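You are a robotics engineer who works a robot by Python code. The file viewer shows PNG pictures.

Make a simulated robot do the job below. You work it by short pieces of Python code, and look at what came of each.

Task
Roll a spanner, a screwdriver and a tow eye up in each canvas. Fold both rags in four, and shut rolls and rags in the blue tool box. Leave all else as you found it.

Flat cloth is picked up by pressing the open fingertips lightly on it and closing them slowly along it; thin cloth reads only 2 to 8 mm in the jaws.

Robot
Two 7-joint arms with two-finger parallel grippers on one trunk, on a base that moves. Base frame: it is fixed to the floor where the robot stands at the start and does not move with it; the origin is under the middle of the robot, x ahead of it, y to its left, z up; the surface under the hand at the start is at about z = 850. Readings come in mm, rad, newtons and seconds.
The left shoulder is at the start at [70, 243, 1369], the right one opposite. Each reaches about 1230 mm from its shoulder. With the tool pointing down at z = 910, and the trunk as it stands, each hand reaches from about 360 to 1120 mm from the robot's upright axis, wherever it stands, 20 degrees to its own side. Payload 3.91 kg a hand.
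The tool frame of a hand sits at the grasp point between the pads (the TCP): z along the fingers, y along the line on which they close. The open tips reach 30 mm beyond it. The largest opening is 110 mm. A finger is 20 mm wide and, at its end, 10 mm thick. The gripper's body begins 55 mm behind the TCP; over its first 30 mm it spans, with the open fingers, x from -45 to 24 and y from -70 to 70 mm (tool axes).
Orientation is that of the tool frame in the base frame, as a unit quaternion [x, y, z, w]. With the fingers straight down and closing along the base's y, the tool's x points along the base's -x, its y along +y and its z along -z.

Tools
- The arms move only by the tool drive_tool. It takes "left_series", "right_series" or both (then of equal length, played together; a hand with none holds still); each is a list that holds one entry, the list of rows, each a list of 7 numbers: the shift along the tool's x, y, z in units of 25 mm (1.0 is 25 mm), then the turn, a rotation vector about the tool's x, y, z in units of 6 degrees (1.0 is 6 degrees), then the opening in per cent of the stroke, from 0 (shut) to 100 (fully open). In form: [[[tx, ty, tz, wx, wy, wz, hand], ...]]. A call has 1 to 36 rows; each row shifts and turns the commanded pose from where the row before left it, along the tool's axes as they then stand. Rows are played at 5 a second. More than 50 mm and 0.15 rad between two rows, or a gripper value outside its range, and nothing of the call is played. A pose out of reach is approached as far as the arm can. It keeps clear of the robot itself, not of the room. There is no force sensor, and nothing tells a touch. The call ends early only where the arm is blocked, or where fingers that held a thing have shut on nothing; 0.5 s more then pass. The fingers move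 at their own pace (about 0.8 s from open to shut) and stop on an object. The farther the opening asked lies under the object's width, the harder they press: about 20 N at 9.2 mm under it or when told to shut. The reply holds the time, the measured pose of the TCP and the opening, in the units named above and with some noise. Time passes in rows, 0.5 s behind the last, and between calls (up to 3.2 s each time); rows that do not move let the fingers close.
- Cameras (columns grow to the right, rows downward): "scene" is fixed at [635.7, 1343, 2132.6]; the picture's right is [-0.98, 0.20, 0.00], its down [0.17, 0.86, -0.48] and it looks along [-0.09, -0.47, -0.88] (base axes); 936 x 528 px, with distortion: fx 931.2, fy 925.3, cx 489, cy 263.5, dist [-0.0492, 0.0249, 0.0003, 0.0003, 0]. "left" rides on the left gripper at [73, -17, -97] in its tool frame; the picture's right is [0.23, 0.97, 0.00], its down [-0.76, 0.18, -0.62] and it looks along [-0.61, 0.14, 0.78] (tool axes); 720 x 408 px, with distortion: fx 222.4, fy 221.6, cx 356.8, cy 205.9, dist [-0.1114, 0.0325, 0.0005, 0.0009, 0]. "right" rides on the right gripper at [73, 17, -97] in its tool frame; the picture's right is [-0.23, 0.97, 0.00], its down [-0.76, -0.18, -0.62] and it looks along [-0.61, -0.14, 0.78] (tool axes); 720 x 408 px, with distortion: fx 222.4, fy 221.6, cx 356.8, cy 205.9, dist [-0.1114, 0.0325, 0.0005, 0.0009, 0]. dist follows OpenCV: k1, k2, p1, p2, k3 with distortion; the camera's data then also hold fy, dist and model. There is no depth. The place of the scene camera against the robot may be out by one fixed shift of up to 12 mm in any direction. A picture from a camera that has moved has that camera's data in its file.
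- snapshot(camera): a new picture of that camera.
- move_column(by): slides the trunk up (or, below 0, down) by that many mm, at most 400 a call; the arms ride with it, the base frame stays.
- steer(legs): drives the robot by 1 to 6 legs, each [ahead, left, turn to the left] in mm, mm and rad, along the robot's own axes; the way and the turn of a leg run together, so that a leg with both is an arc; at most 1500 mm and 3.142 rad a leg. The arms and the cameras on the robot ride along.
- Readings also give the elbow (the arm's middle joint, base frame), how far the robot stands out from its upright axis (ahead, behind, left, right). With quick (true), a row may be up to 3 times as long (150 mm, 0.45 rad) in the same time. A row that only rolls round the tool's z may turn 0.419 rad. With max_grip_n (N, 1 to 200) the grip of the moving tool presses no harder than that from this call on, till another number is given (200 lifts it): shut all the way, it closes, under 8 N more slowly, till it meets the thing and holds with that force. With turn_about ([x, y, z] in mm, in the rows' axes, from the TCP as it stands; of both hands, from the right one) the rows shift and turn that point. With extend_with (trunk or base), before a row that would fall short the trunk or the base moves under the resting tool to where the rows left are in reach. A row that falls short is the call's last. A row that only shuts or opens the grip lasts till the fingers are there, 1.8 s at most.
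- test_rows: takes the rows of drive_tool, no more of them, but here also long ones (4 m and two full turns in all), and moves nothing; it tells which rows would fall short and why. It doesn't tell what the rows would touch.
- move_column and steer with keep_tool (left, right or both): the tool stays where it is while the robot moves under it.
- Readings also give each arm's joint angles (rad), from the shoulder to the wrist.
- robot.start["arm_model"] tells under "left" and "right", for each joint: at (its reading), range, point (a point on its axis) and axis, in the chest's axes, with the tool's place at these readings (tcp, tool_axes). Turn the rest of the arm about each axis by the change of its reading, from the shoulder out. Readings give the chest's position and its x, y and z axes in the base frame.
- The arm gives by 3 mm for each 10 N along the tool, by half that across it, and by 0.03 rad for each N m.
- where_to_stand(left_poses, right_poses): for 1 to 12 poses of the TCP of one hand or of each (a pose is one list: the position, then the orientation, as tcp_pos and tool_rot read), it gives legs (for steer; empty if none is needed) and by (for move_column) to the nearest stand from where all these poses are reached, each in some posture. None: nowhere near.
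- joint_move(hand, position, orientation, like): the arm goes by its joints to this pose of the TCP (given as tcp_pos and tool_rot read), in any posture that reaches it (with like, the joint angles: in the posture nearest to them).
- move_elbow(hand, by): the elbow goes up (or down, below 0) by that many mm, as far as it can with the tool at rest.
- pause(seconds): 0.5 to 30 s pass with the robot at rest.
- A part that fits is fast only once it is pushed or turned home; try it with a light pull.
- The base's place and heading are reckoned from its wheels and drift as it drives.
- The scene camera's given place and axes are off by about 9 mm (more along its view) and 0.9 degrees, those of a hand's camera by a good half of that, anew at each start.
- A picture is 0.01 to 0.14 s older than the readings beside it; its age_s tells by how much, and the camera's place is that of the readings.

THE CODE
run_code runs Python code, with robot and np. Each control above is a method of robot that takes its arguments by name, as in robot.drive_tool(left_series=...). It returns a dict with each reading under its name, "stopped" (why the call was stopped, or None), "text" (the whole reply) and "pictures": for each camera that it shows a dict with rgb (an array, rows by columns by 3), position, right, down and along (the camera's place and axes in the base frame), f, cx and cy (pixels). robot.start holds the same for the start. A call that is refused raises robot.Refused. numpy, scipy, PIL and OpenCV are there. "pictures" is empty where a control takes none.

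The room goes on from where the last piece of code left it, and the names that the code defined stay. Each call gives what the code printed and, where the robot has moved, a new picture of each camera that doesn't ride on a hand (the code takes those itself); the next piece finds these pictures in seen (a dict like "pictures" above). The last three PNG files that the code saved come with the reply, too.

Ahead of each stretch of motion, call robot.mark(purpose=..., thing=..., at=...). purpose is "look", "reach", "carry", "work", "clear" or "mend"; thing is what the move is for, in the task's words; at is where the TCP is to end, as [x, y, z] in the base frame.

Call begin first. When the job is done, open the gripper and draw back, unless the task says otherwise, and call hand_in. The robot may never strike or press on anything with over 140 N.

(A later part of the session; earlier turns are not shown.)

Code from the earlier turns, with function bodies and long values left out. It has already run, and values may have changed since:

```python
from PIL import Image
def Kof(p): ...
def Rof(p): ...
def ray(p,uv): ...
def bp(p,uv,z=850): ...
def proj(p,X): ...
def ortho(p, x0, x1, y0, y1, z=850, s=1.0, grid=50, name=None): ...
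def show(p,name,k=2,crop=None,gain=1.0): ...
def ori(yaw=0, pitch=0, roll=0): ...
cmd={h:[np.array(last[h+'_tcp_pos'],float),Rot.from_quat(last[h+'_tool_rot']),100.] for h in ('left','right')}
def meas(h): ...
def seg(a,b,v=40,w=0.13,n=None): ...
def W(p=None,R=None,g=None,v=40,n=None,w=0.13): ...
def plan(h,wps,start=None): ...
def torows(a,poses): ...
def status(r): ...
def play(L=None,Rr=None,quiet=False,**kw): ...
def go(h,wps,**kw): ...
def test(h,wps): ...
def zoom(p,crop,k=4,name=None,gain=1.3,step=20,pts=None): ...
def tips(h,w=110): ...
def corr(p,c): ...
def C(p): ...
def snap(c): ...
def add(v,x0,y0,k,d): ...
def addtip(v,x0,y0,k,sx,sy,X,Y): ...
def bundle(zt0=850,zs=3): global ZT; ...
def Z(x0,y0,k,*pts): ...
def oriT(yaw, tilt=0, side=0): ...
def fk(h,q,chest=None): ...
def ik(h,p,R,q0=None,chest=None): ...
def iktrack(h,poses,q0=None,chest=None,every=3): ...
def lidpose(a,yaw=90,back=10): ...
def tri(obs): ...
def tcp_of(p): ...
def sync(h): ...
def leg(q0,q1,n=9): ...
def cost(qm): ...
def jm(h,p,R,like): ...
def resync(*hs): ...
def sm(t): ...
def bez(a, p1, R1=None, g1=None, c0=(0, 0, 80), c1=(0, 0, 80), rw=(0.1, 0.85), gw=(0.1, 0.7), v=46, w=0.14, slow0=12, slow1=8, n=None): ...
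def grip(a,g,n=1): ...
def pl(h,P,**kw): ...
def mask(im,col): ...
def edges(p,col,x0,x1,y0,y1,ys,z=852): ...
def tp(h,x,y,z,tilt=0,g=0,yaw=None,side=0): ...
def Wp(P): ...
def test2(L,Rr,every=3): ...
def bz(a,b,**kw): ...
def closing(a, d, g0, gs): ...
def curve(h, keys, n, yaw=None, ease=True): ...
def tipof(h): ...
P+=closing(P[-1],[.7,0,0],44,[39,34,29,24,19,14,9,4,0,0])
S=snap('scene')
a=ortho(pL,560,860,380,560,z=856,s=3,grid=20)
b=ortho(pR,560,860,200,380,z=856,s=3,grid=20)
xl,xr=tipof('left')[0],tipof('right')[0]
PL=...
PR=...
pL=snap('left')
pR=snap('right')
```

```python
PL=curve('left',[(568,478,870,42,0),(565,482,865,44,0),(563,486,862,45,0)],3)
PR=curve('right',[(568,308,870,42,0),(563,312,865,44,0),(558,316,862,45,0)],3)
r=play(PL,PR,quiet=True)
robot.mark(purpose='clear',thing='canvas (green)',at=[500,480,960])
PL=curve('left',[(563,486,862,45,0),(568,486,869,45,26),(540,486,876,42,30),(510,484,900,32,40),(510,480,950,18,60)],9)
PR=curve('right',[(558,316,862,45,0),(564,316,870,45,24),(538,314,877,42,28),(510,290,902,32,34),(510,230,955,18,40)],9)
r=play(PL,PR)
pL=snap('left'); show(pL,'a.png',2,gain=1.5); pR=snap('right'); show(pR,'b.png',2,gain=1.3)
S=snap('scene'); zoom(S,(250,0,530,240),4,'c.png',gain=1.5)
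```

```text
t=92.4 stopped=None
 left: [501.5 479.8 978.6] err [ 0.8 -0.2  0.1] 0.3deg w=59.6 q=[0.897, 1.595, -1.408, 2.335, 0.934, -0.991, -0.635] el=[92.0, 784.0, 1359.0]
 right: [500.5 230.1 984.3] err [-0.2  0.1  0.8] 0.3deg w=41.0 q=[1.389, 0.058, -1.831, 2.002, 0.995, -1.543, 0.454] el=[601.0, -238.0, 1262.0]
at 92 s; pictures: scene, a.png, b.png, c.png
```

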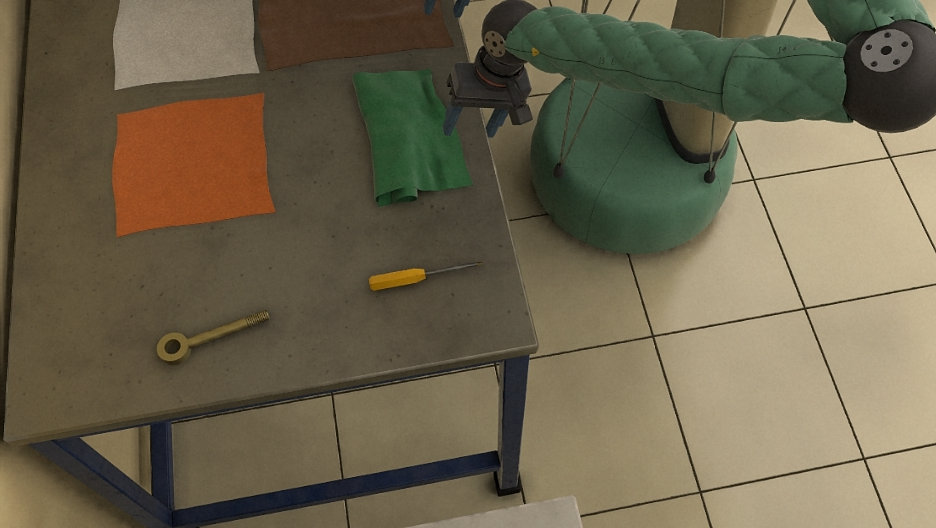

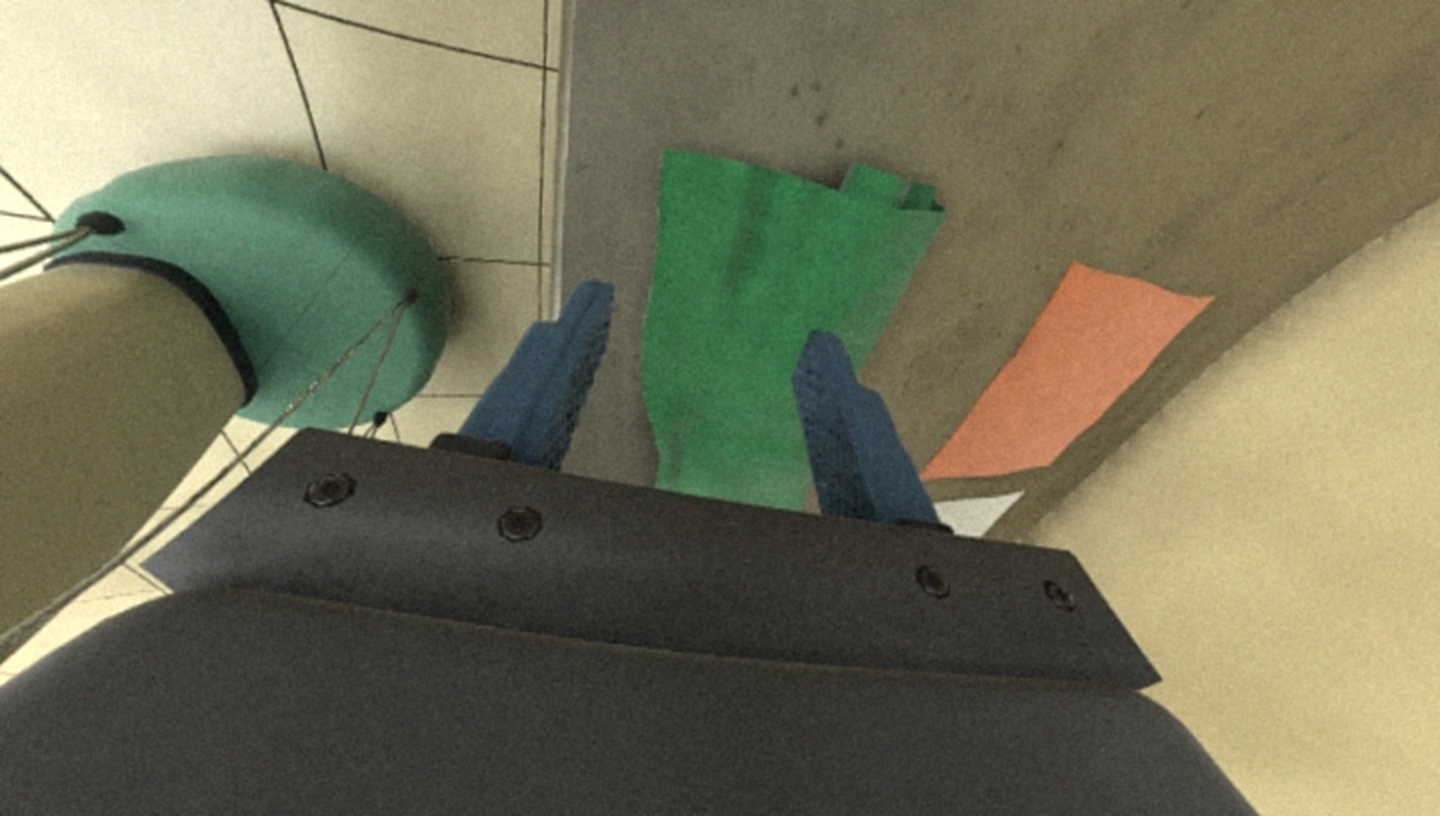

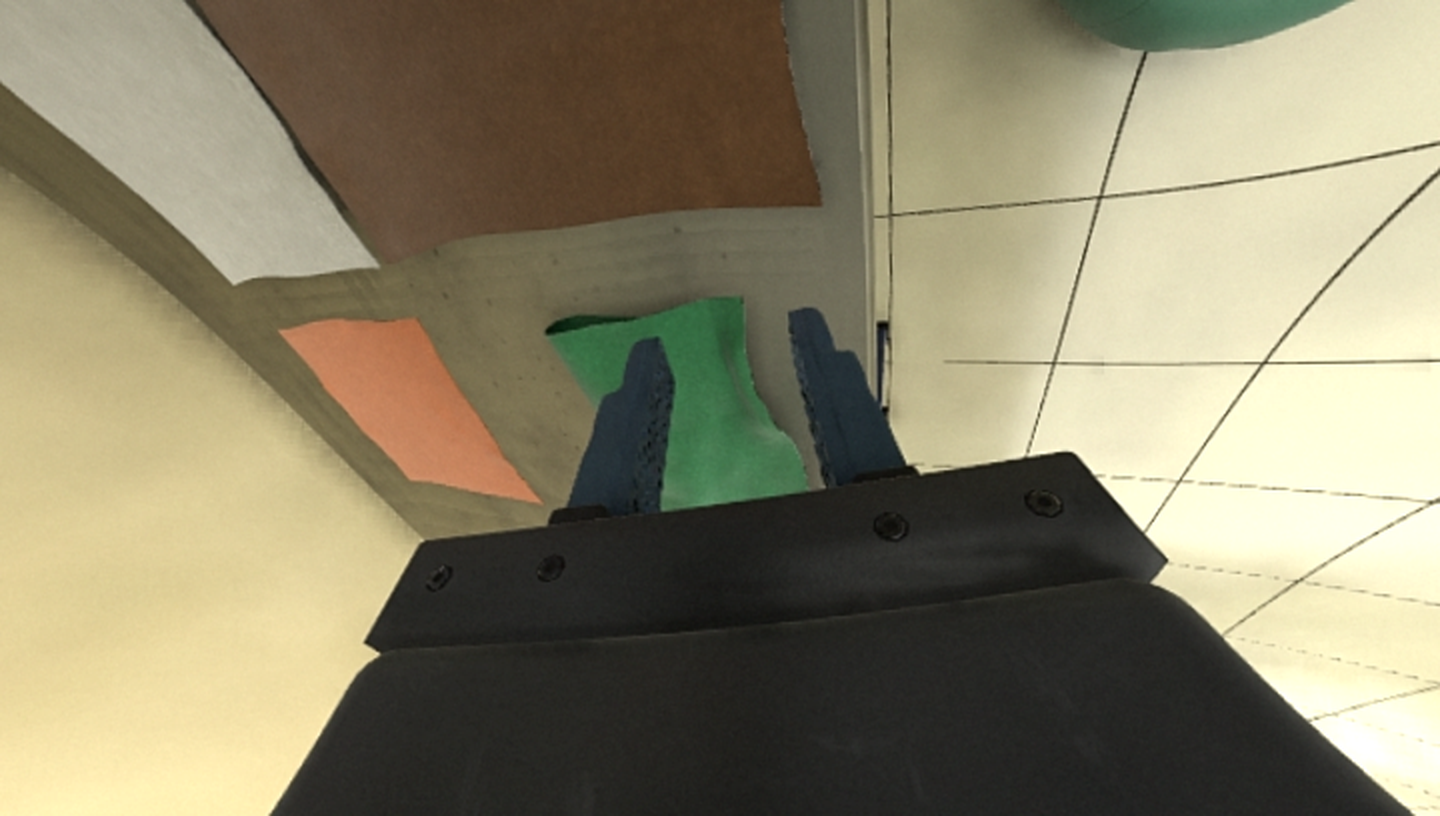

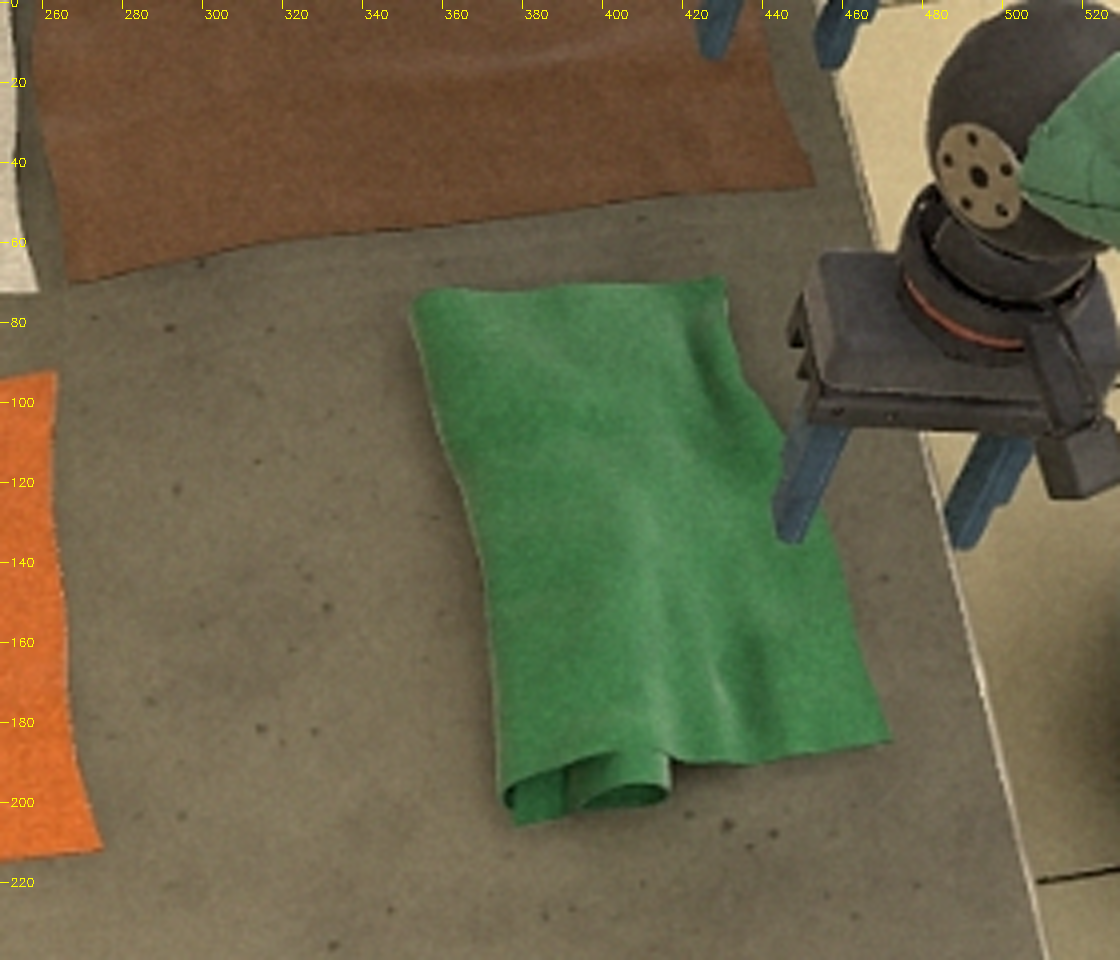

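```python
a=ortho(S,460,740,210,570,z=853,s=3,grid=20); b=ortho(S,460,740,210,570,z=866,s=3,grid=20)
Image.fromarray(np.clip(a*1.4,0,255).astype(np.uint8)).save('a.png');Image.fromarray(np.clip(b*1.4,0,255).astype(np.uint8)).save('b.png')
```

```text
at 92 s; pictures: a.png, b.png
```

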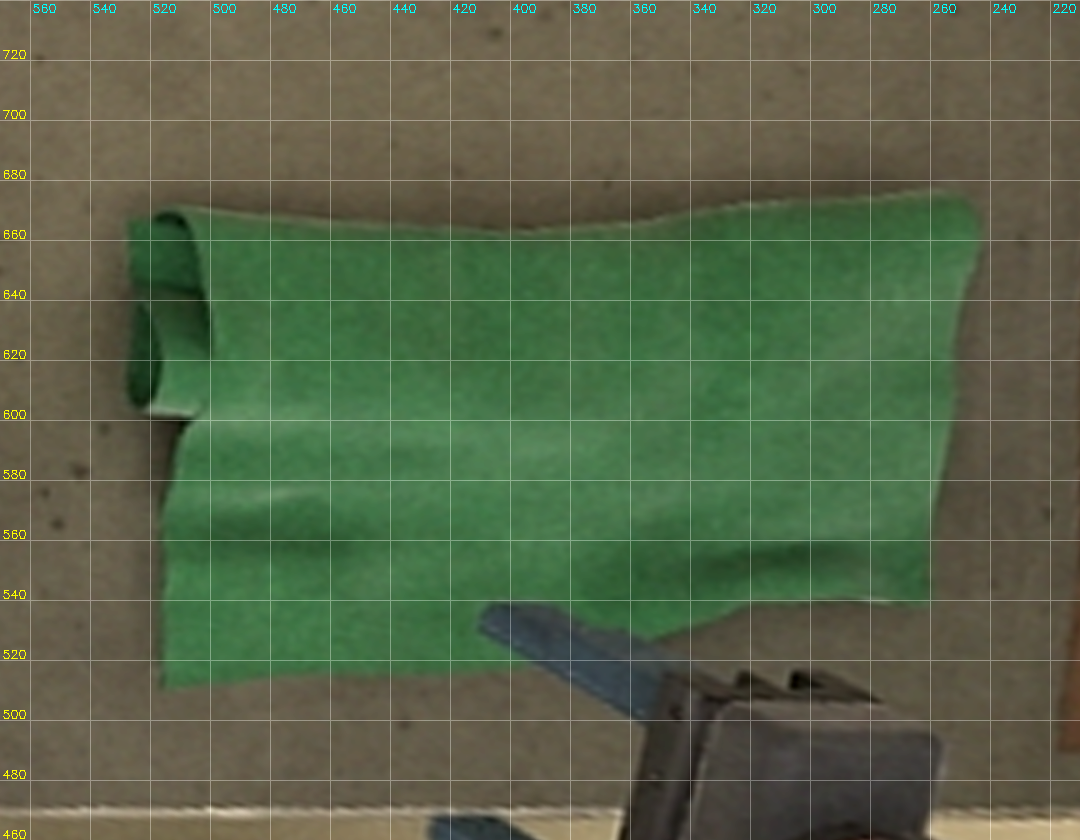

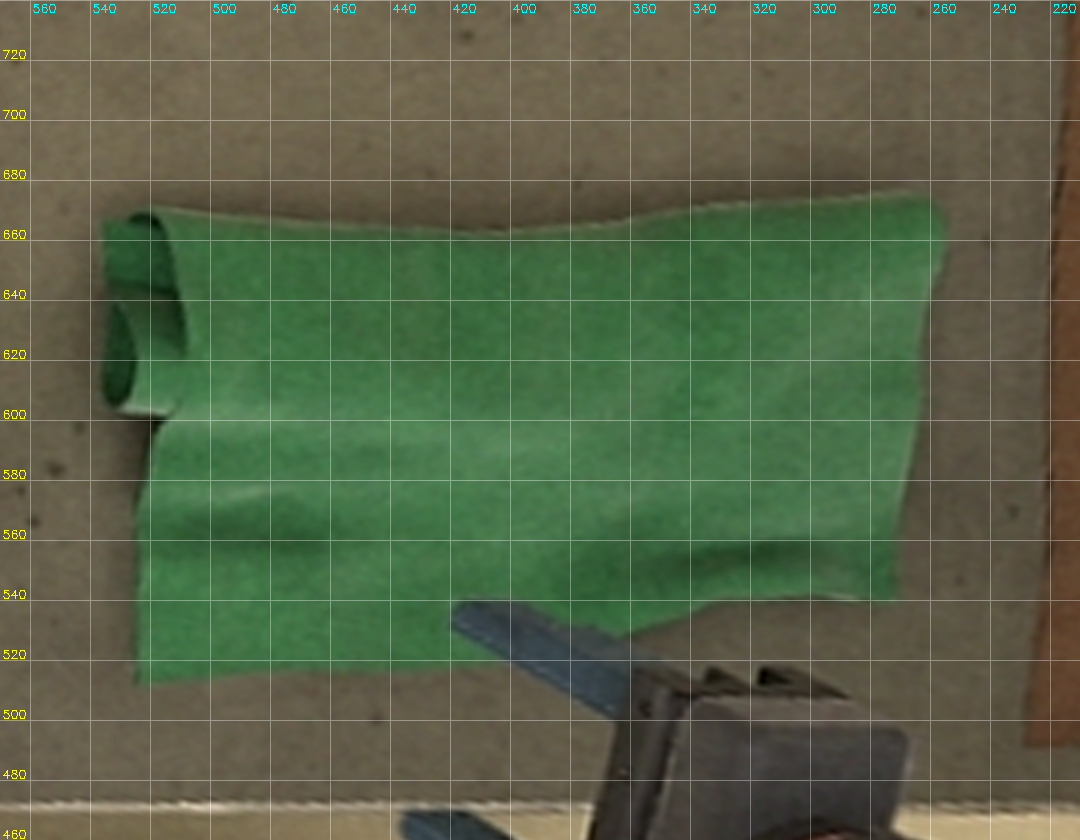

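```python
resync()
bl=tp('left',630,456,854.5,0,88); br=tp('right',628,322,854.5,0,108)
PL=bz(cmd['left'],bl,c0=(50,0,10),c1=(0,0,70),slow0=25,slow1=4,n=9,rw=(0,.7),gw=(0,.5)); PR=bz(cmd['right'],br,c0=(50,30,10),c1=(0,0,70),slow0=25,slow1=4,n=9,rw=(0,.7),gw=(0,.5))
if test2(PL,PR,2):
    robot.mark(purpose='reach',thing='canvas roll (green)',at=bl[0].tolist())
    r=play(PL,PR)
    pL=snap('left'); show(pL,'a.png',2,gain=1.5); pR=snap('right'); show(pR,'b.png',2,gain=1.3)
```

```text
every row is in reach
t=94.6 stopped=None
 left: [629.8 456.2 884.3] err [-0.2  0.2 -0.2] 0.2deg w=88.4 q=[0.988, 1.234, -1.445, 1.93, 1.222, -1.241, -0.827] el=[251.0, 741.0, 1255.0]
 right: [628.  322.1 884.3] err [ 0.   0.1 -0.2] 0.2deg w=108.2 q=[1.248, -0.066, -1.758, 1.433, 1.26, -1.367, -0.007] el=[577.0, -171.0, 1192.0]
at 95 s; pictures: scene, a.png, b.png
```

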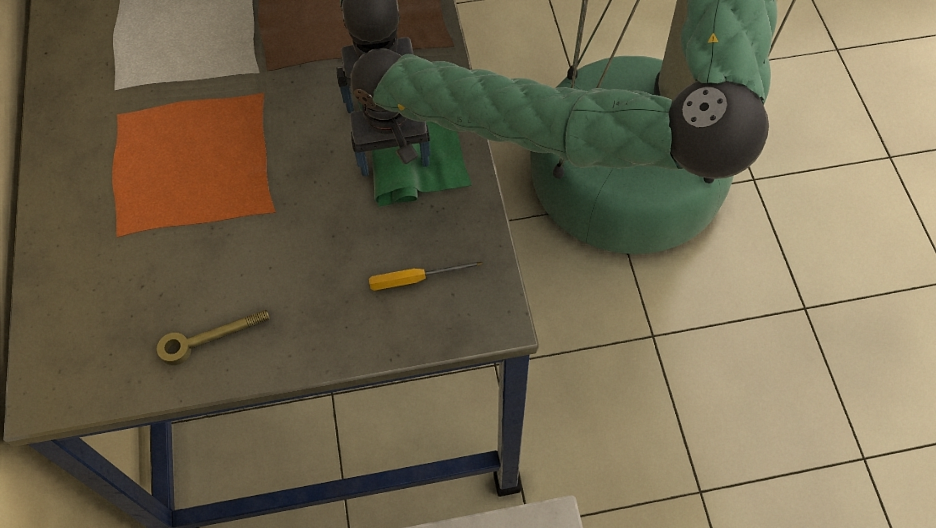

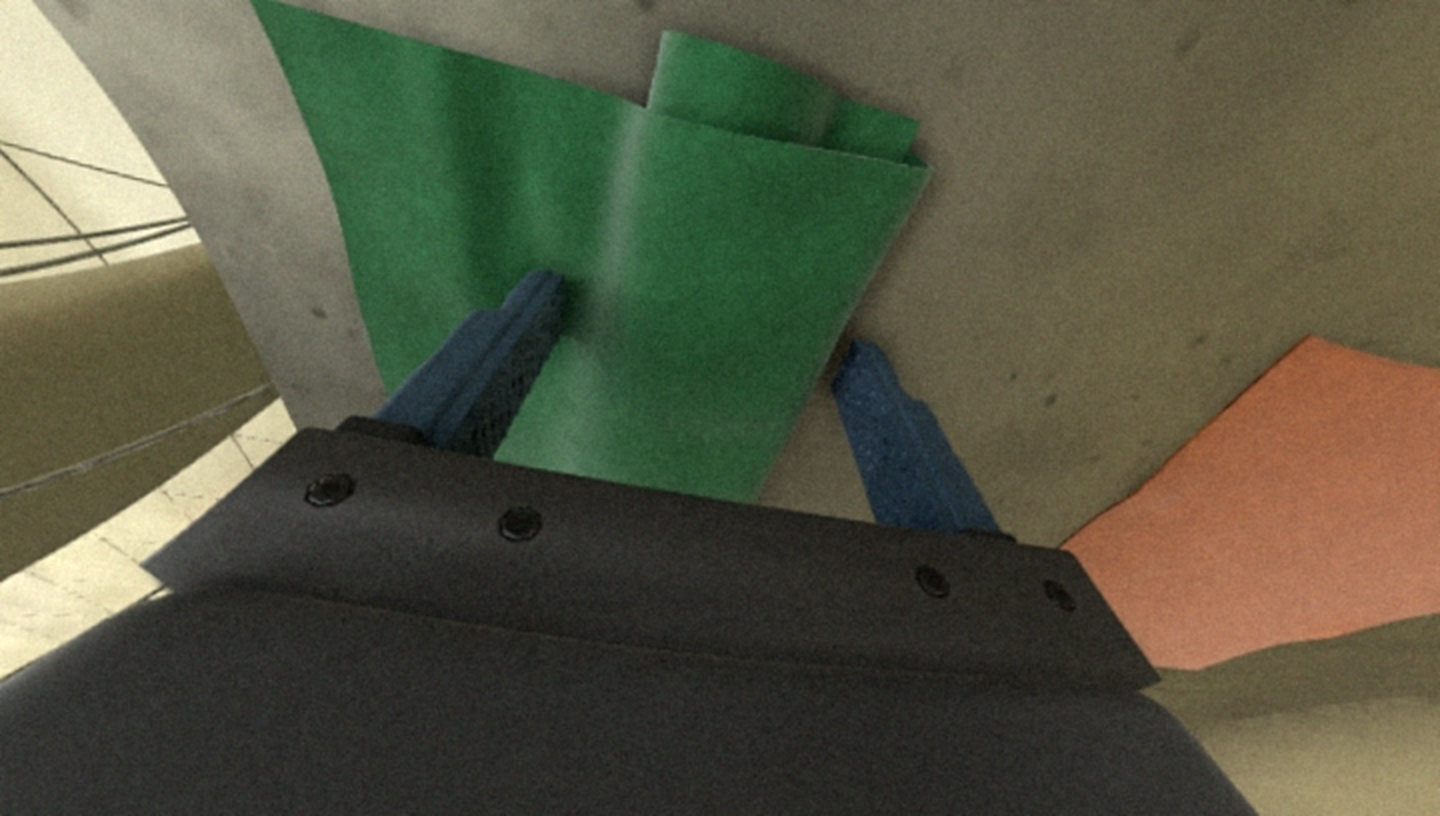

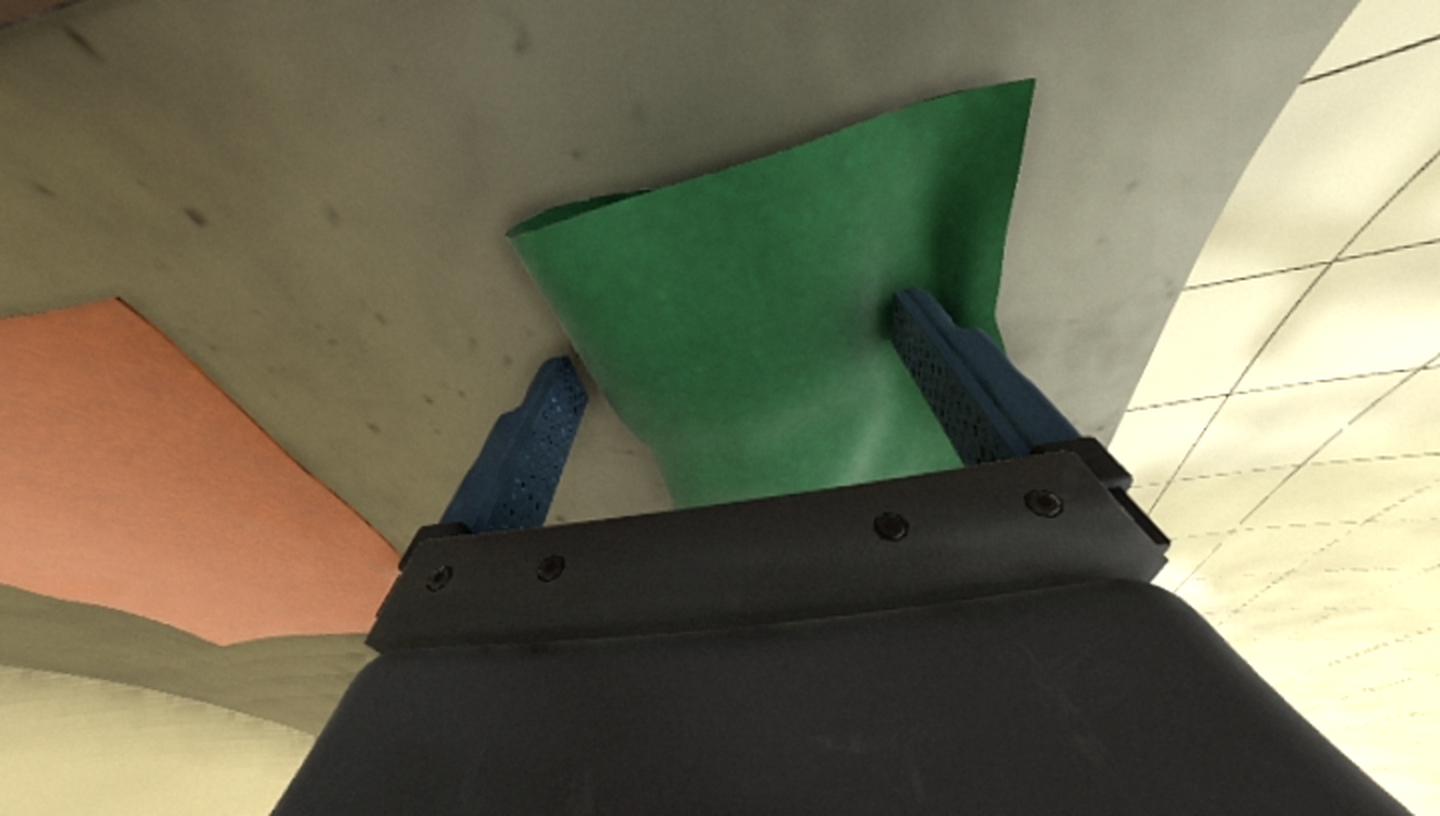

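```python
PL=[tp('left',x,456,854.5,0,g) for x,g in [(631,80),(633,72),(635,64),(637,56),(638,48),(638,40),(638,30)]]
PR=[tp('right',x,322,854.5,0,g) for x,g in [(630,97),(633,86),(637,75),(640,65),(642,56),(642,48),(642,38)]]
r=play(PL,PR,max_grip_n=20)
pL=snap('left'); show(pL,'a.png',2,gain=1.5); pR=snap('right'); show(pR,'b.png',2,gain=1.3)
S=snap('scene'); zoom(S,(300,20,500,240),5,'c.png',gain=1.5)
```

```text
t=96.6 stopped=None
 left: [637.8 456.3 884.6] err [-0.2  0.3  0.1] 0.3deg w=31.7 q=[0.99, 1.225, -1.44, 1.915, 1.227, -1.243, -0.838] el=[255.0, 739.0, 1253.0]
 right: [642.2 322.2 884.5] err [0.2 0.2 0. ] 0.5deg w=49.1 q=[1.25, -0.068, -1.751, 1.403, 1.265, -1.363, -0.047] el=[577.0, -169.0, 1193.0]
at 97 s; pictures: scene, a.png, b.png, c.png
```

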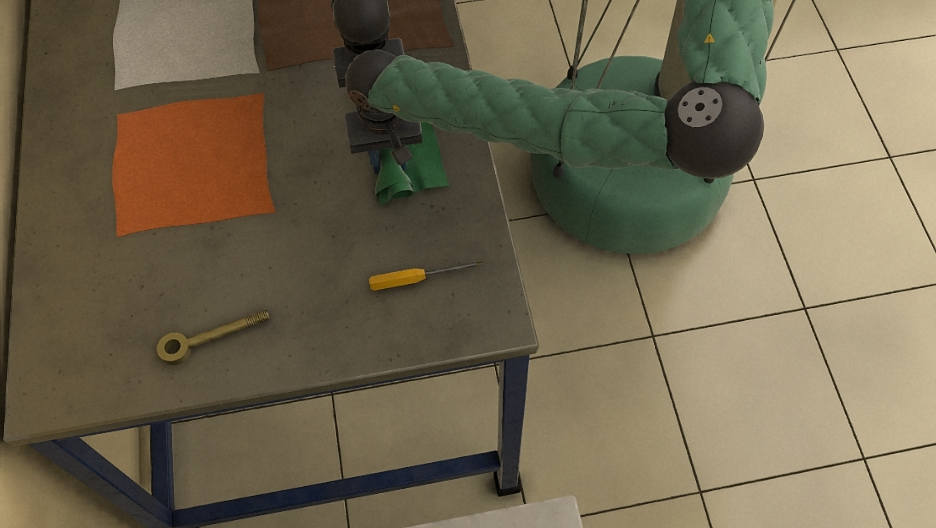

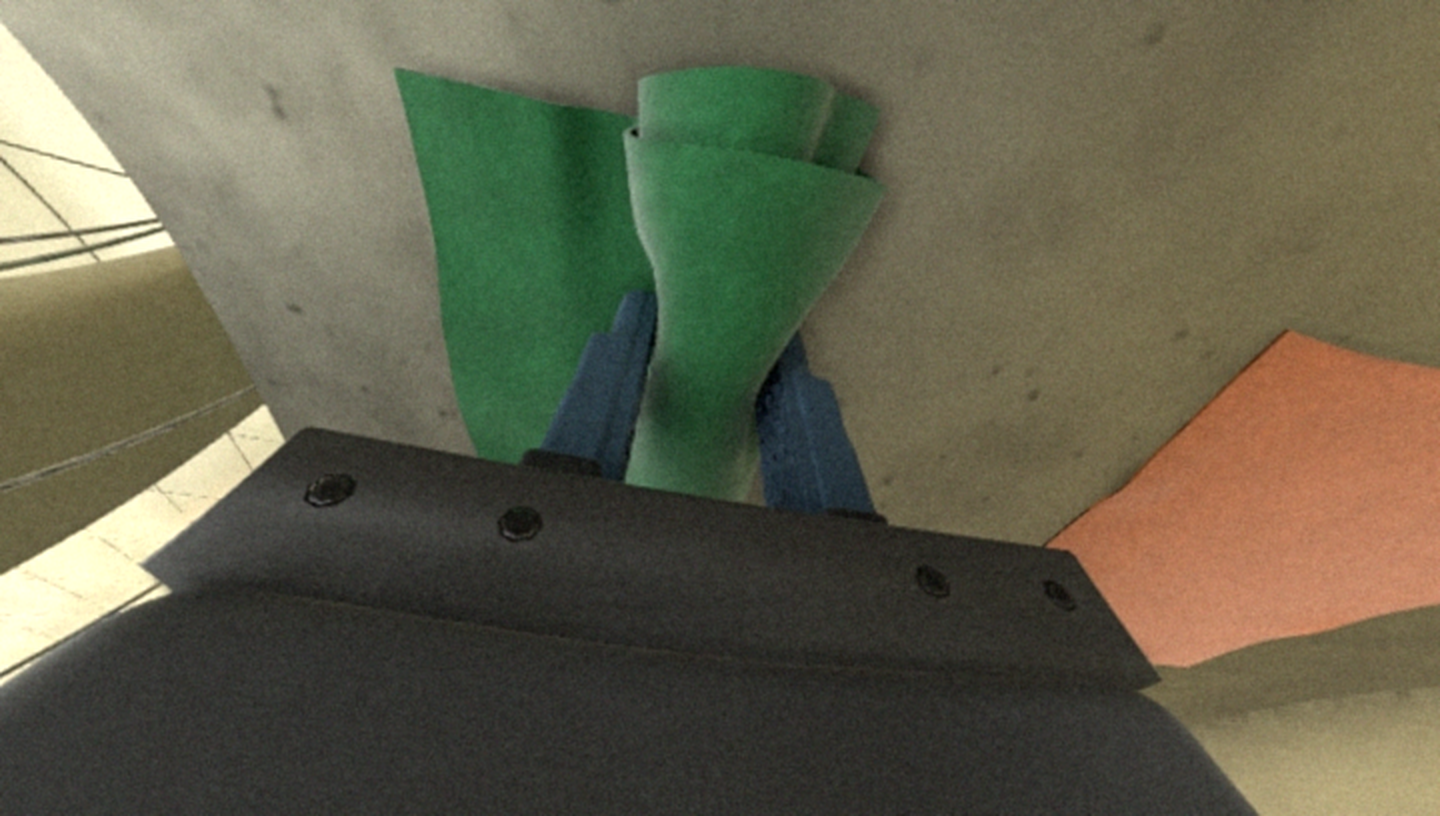

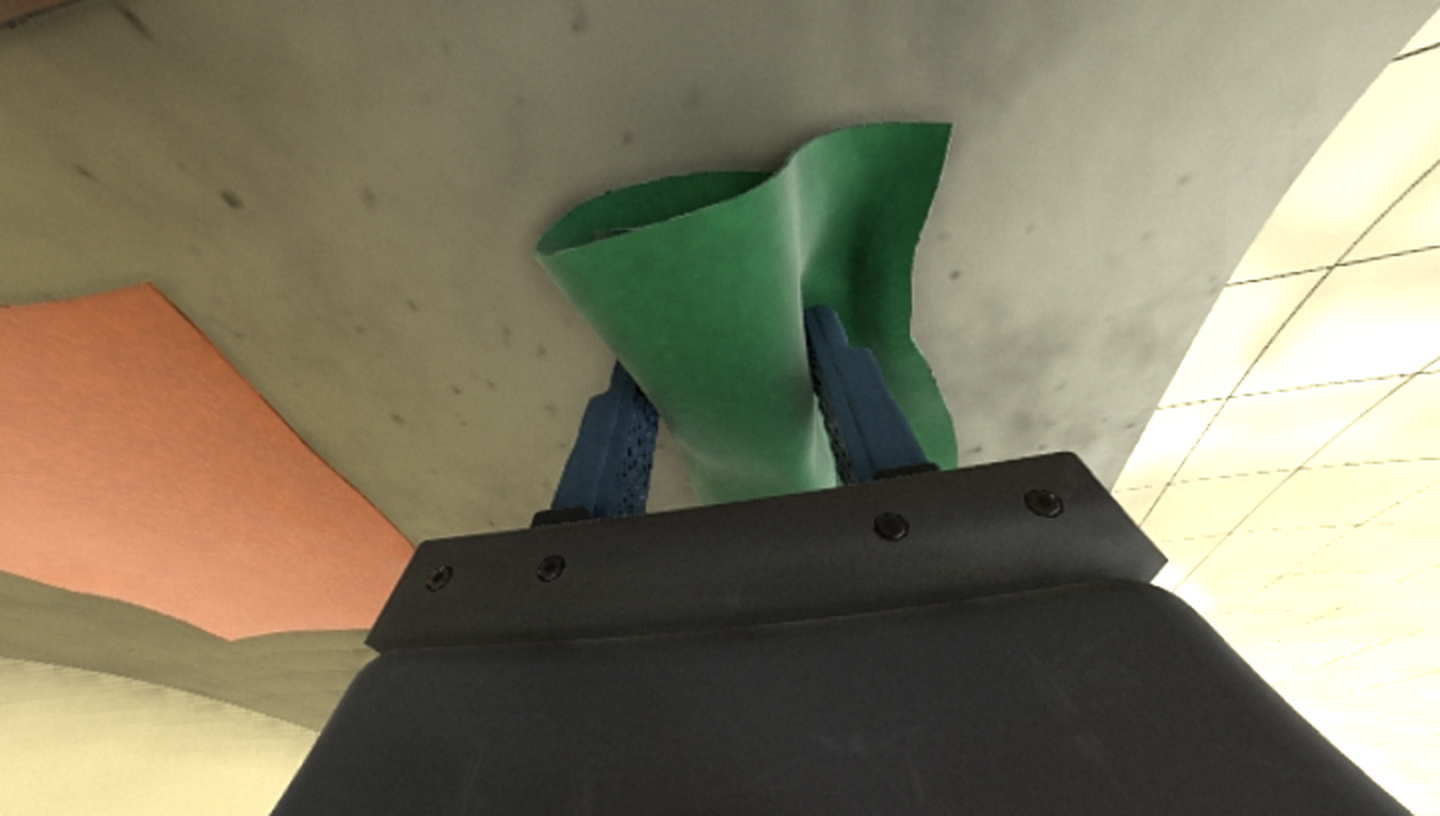

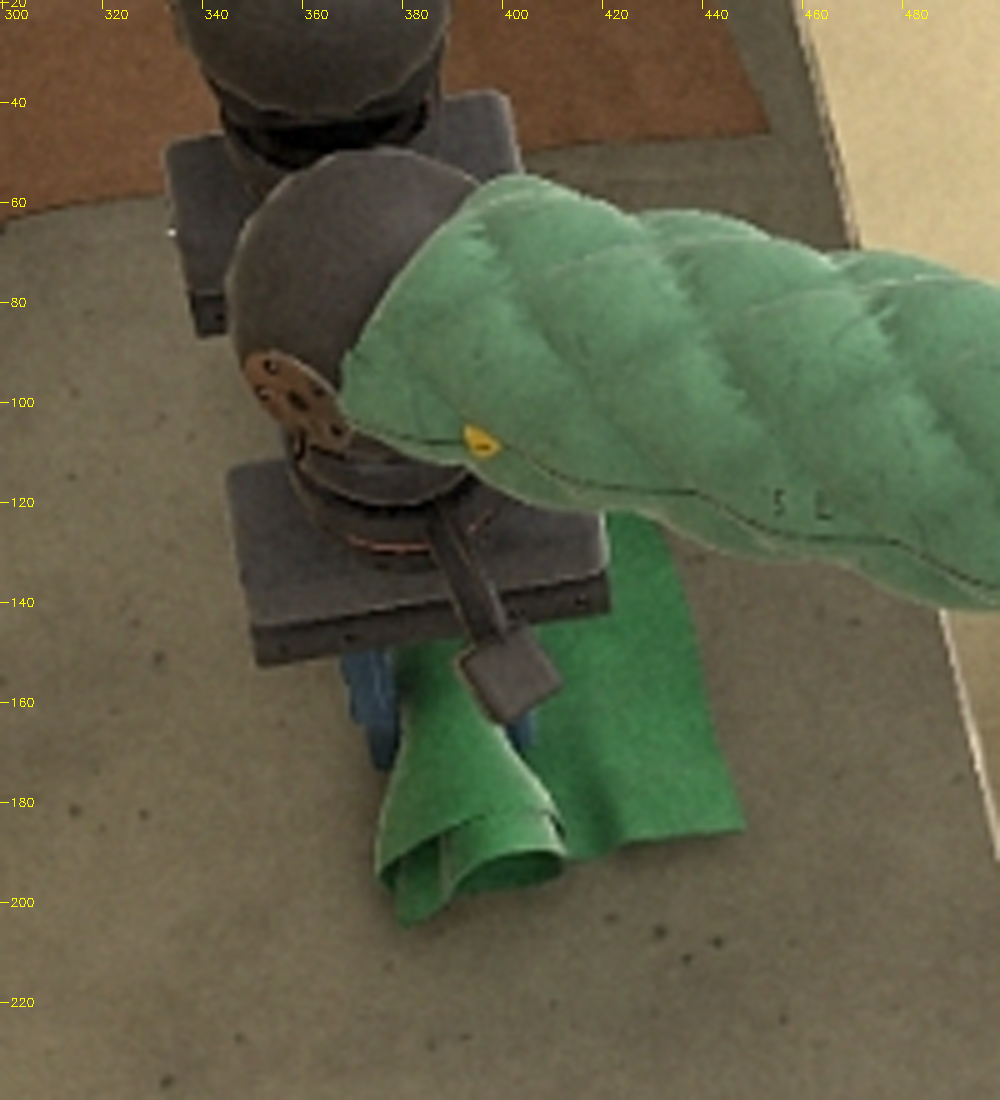

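```python
r=go('left',[W(g=21,n=1)])
robot.mark(purpose='work',thing='canvas roll (green): roll it onto its tail',at=[640,456,886])
PL=curve('left',[(638,456,854.5,0,21),(642,456,875,5,21),(662,456,905,18,21),(690,456,922,30,21)],9)
PR=curve('right',[(642,322,854.5,0,38),(646,322,875,5,38),(666,322,905,18,38),(693.5,322,924,30,38)],9)
r=play(PL,PR)
pL=snap('left'); show(pL,'a.png',2,gain=1.5); pR=snap('right'); show(pR,'b.png',2,gain=1.3)
S=snap('scene'); zoom(S,(280,0,480,220),5,'c.png',gain=1.5)
```

```text
t=97.5 stopped=None
 left: [638.3 455.6 884.5] err [ 0.3 -0.4  0. ] 0.2deg w=27.5 q=[0.991, 1.222, -1.44, 1.915, 1.222, -1.248, -0.834] el=[256.0, 738.0, 1252.0]
 right: [642.2 322.5 884.5] err [0.2 0.5 0. ] 0.7deg w=49.1 q=[1.25, -0.068, -1.751, 1.403, 1.265, -1.363, -0.047] el=[577.0, -169.0, 1193.0]
t=99.8 stopped=None
 left: [674.5 456.1 948.7] err [-0.5  0.1  0.7] 0.2deg w=26.3 q=[0.956, 1.33, -1.396, 2.073, 0.766, -0.932, -0.578] el=[208.0, 759.0, 1279.0]
 right: [678.3 322.2 949.7] err [-0.2  0.2 -0.3] 0.3deg w=49.0 q=[1.4, -0.082, -1.869, 1.562, 0.859, -1.388, 0.25] el=[596.0, -163.0, 1267.0]
at 100 s; pictures: scene, a.png, b.png, c.png
```

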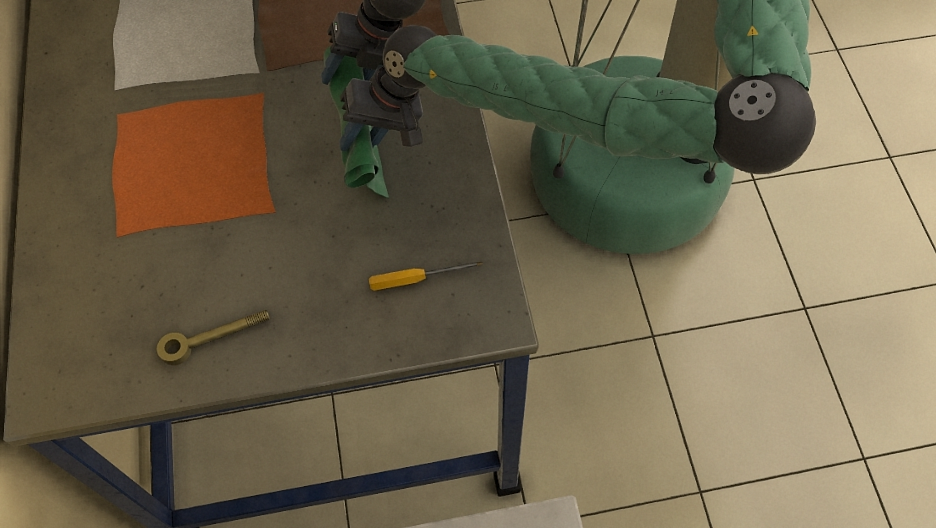

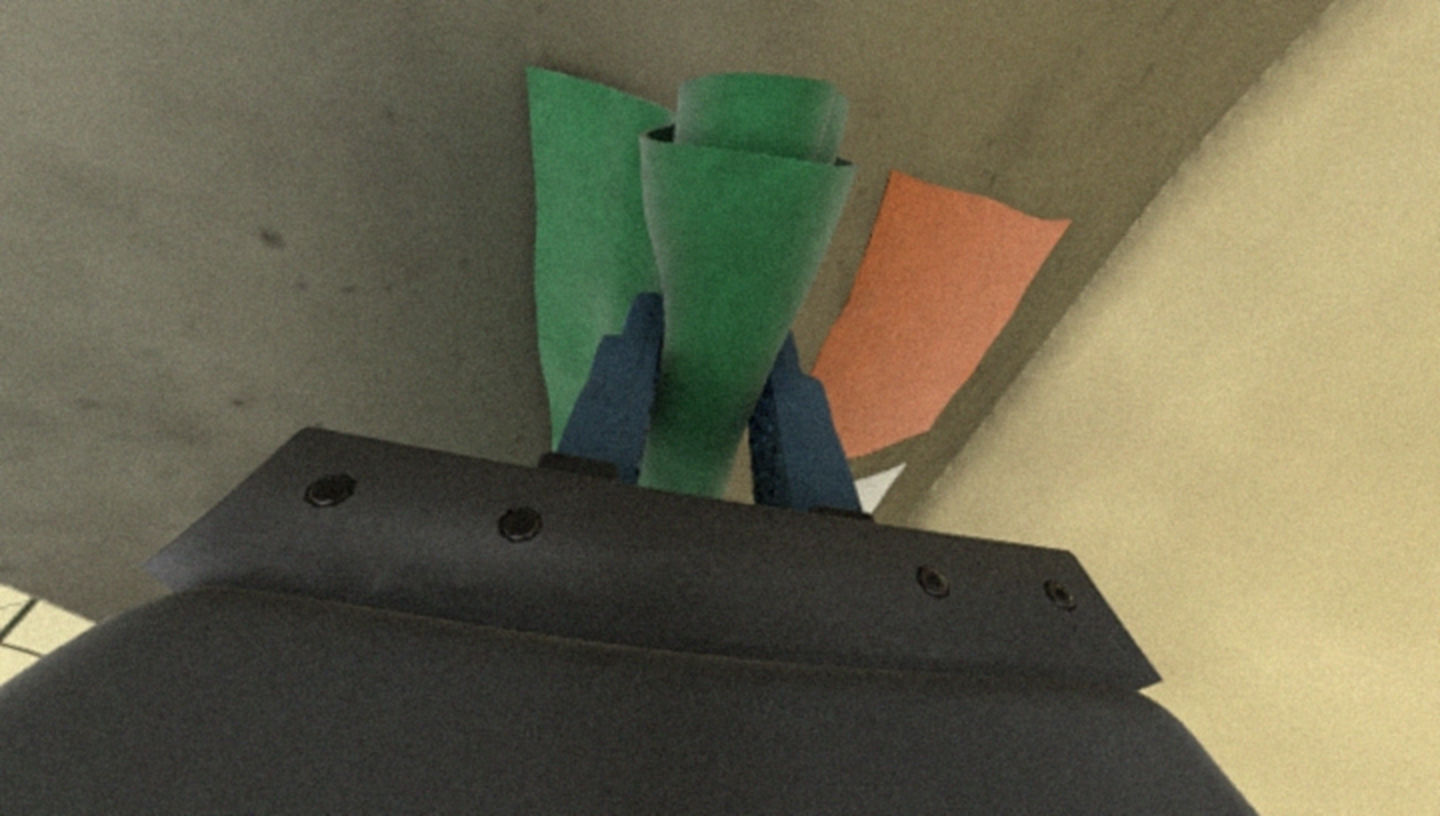

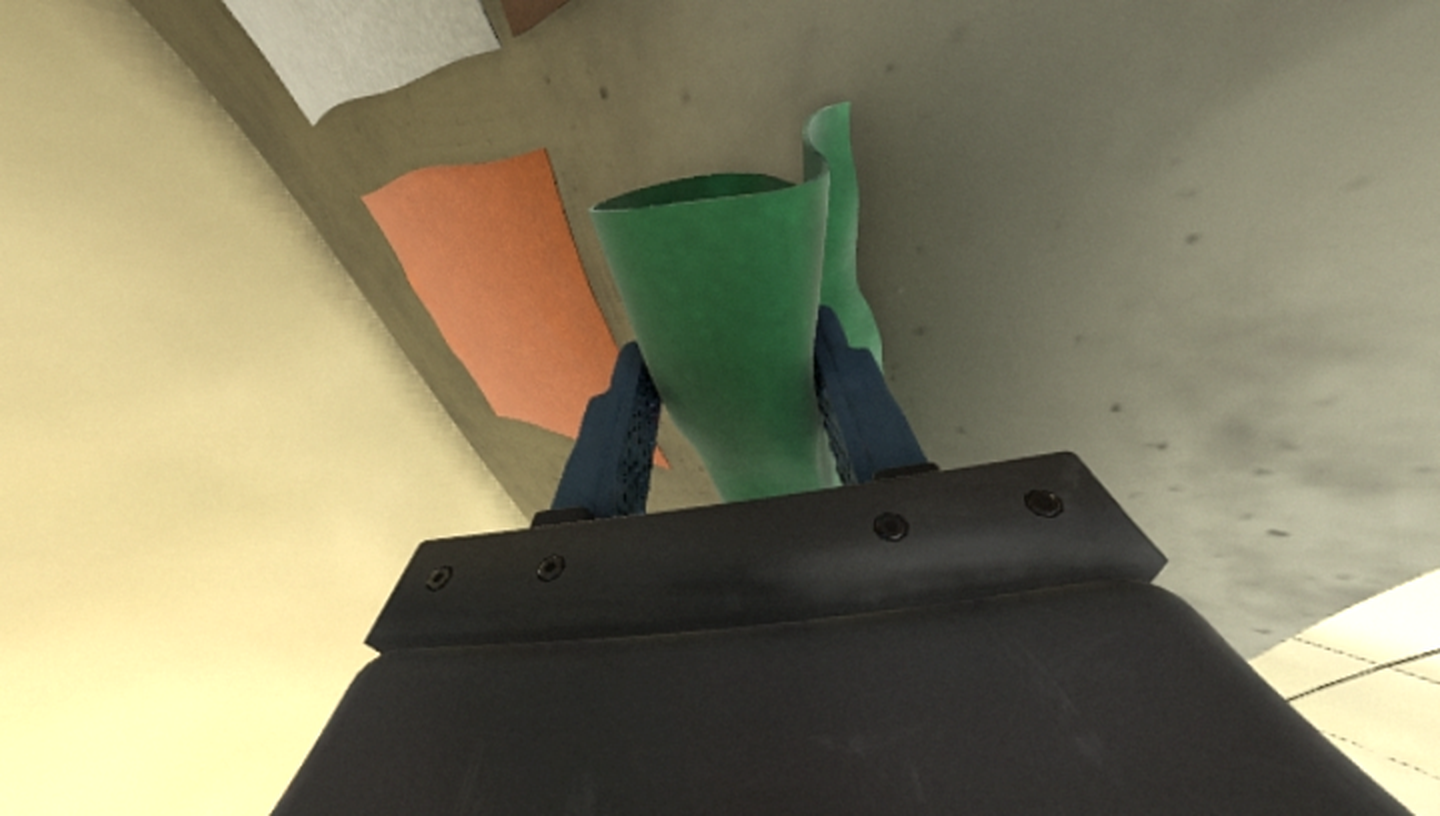

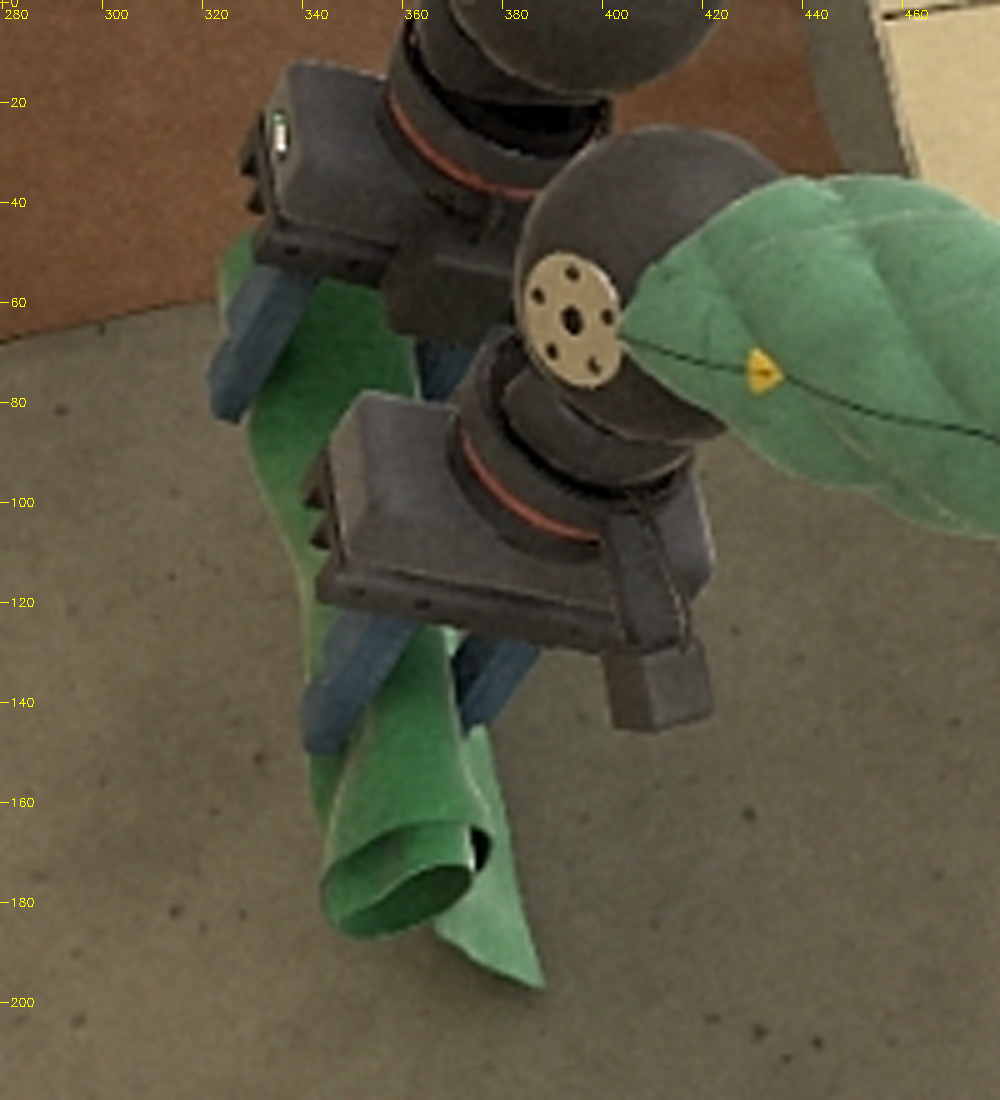

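```python
print(tri([(S,Z(280,0,5,(546,990))[0]),(pL,Z(0,0,2,(527,67))[0])]))
def onplane_y(p,uv,y):
    d=ray(p,uv); o=p['position']; t=(y-o[1])/d[:,1]; return o+d*t[:,None]
print(onplane_y(pL,Z(0,0,2,(527,67),(600,83),(670,107),(641,140),(852,163)),519))
print(onplane_y(pR,Z(0,0,2,(850,101),(810,115),(803,135),(828,170),(800,183),(592,210),(730,173)),268))
print(onplane_y(pR,Z(0,0,2,(857,285),(880,350)),330),onplane_y(pR,Z(0,0,2,(880,350)),380))
```

```text
(array([648.2, 514.1, 853.4]), [array([-0.3, -0.1]), array([-0.8, -0.4])])
[[632.1 519.  942. ]
 [641.8 519.  945.7]
 [645.3 519.  963.3]
 [629.9 519.  992. ]
 [660.  519.  982. ]]
[[694.6 268.  768. ]
 [703.3 268.  802.6]
 [684.5 268.  860.9]
 [655.7 268.  920.1]
 [658.7 268.  930.4]
 [719.5 268.  936.2]
 [687.  268.  911.7]]
[[670.1 330.  852.2]
 [648.6 330.  900.5]] [[666.9 380.  824.8]]
at 100 s; pictures: none, as the robot has not moved
```

```python
def pair(keys,n,yl=456,yr=322,gl=21,gr=38,dx=4,ease=True):
    KL=[(x,yl,z,t,gl) for x,z,t in keys]; KR=[(x+dx*np.cos(np.radians(t)),yr,z+dx*np.sin(np.radians(t)),t,gr) for x,z,t in keys]
    return curve('left',KL,n,ease=ease),curve('right',KR,n,ease=ease)
L1,R1=pair([(690,922,30),(740,941,40),(785,942,46)],5)
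L2,R2=pair([(785,942,46),(765,924,47),(735,907,47),(700,893,45)],8,ease=False)
if test2(L1+L2,R1+R2,2):
    r=play(L1+[L1[-1]]+L2,R1+[R1[-1]]+R2)
pL=snap('left'); show(pL,'a.png',2,gain=1.5); pR=snap('right'); show(pR,'b.png',2,gain=1.3)
S=snap('scene'); zoom(S,(280,0,480,220),5,'c.png',gain=1.5)
```

```text
every row is in reach
t=103.5 stopped=None
 left: [678.  456.1 914.6] err [-0.8  0.1  0.4] 0.3deg w=26.1 q=[0.799, 1.325, -1.363, 2.066, 0.3, -0.771, -0.276] el=[195.0, 758.0, 1258.0]
 right: [681.6 321.8 916.4] err [-0.  -0.2 -0.6] 0.1deg w=49.0 q=[1.384, -0.126, -1.99, 1.559, 0.588, -1.428, 0.414] el=[590.0, -141.0, 1255.0]
at 104 s; pictures: scene, a.png, b.png, c.png
```

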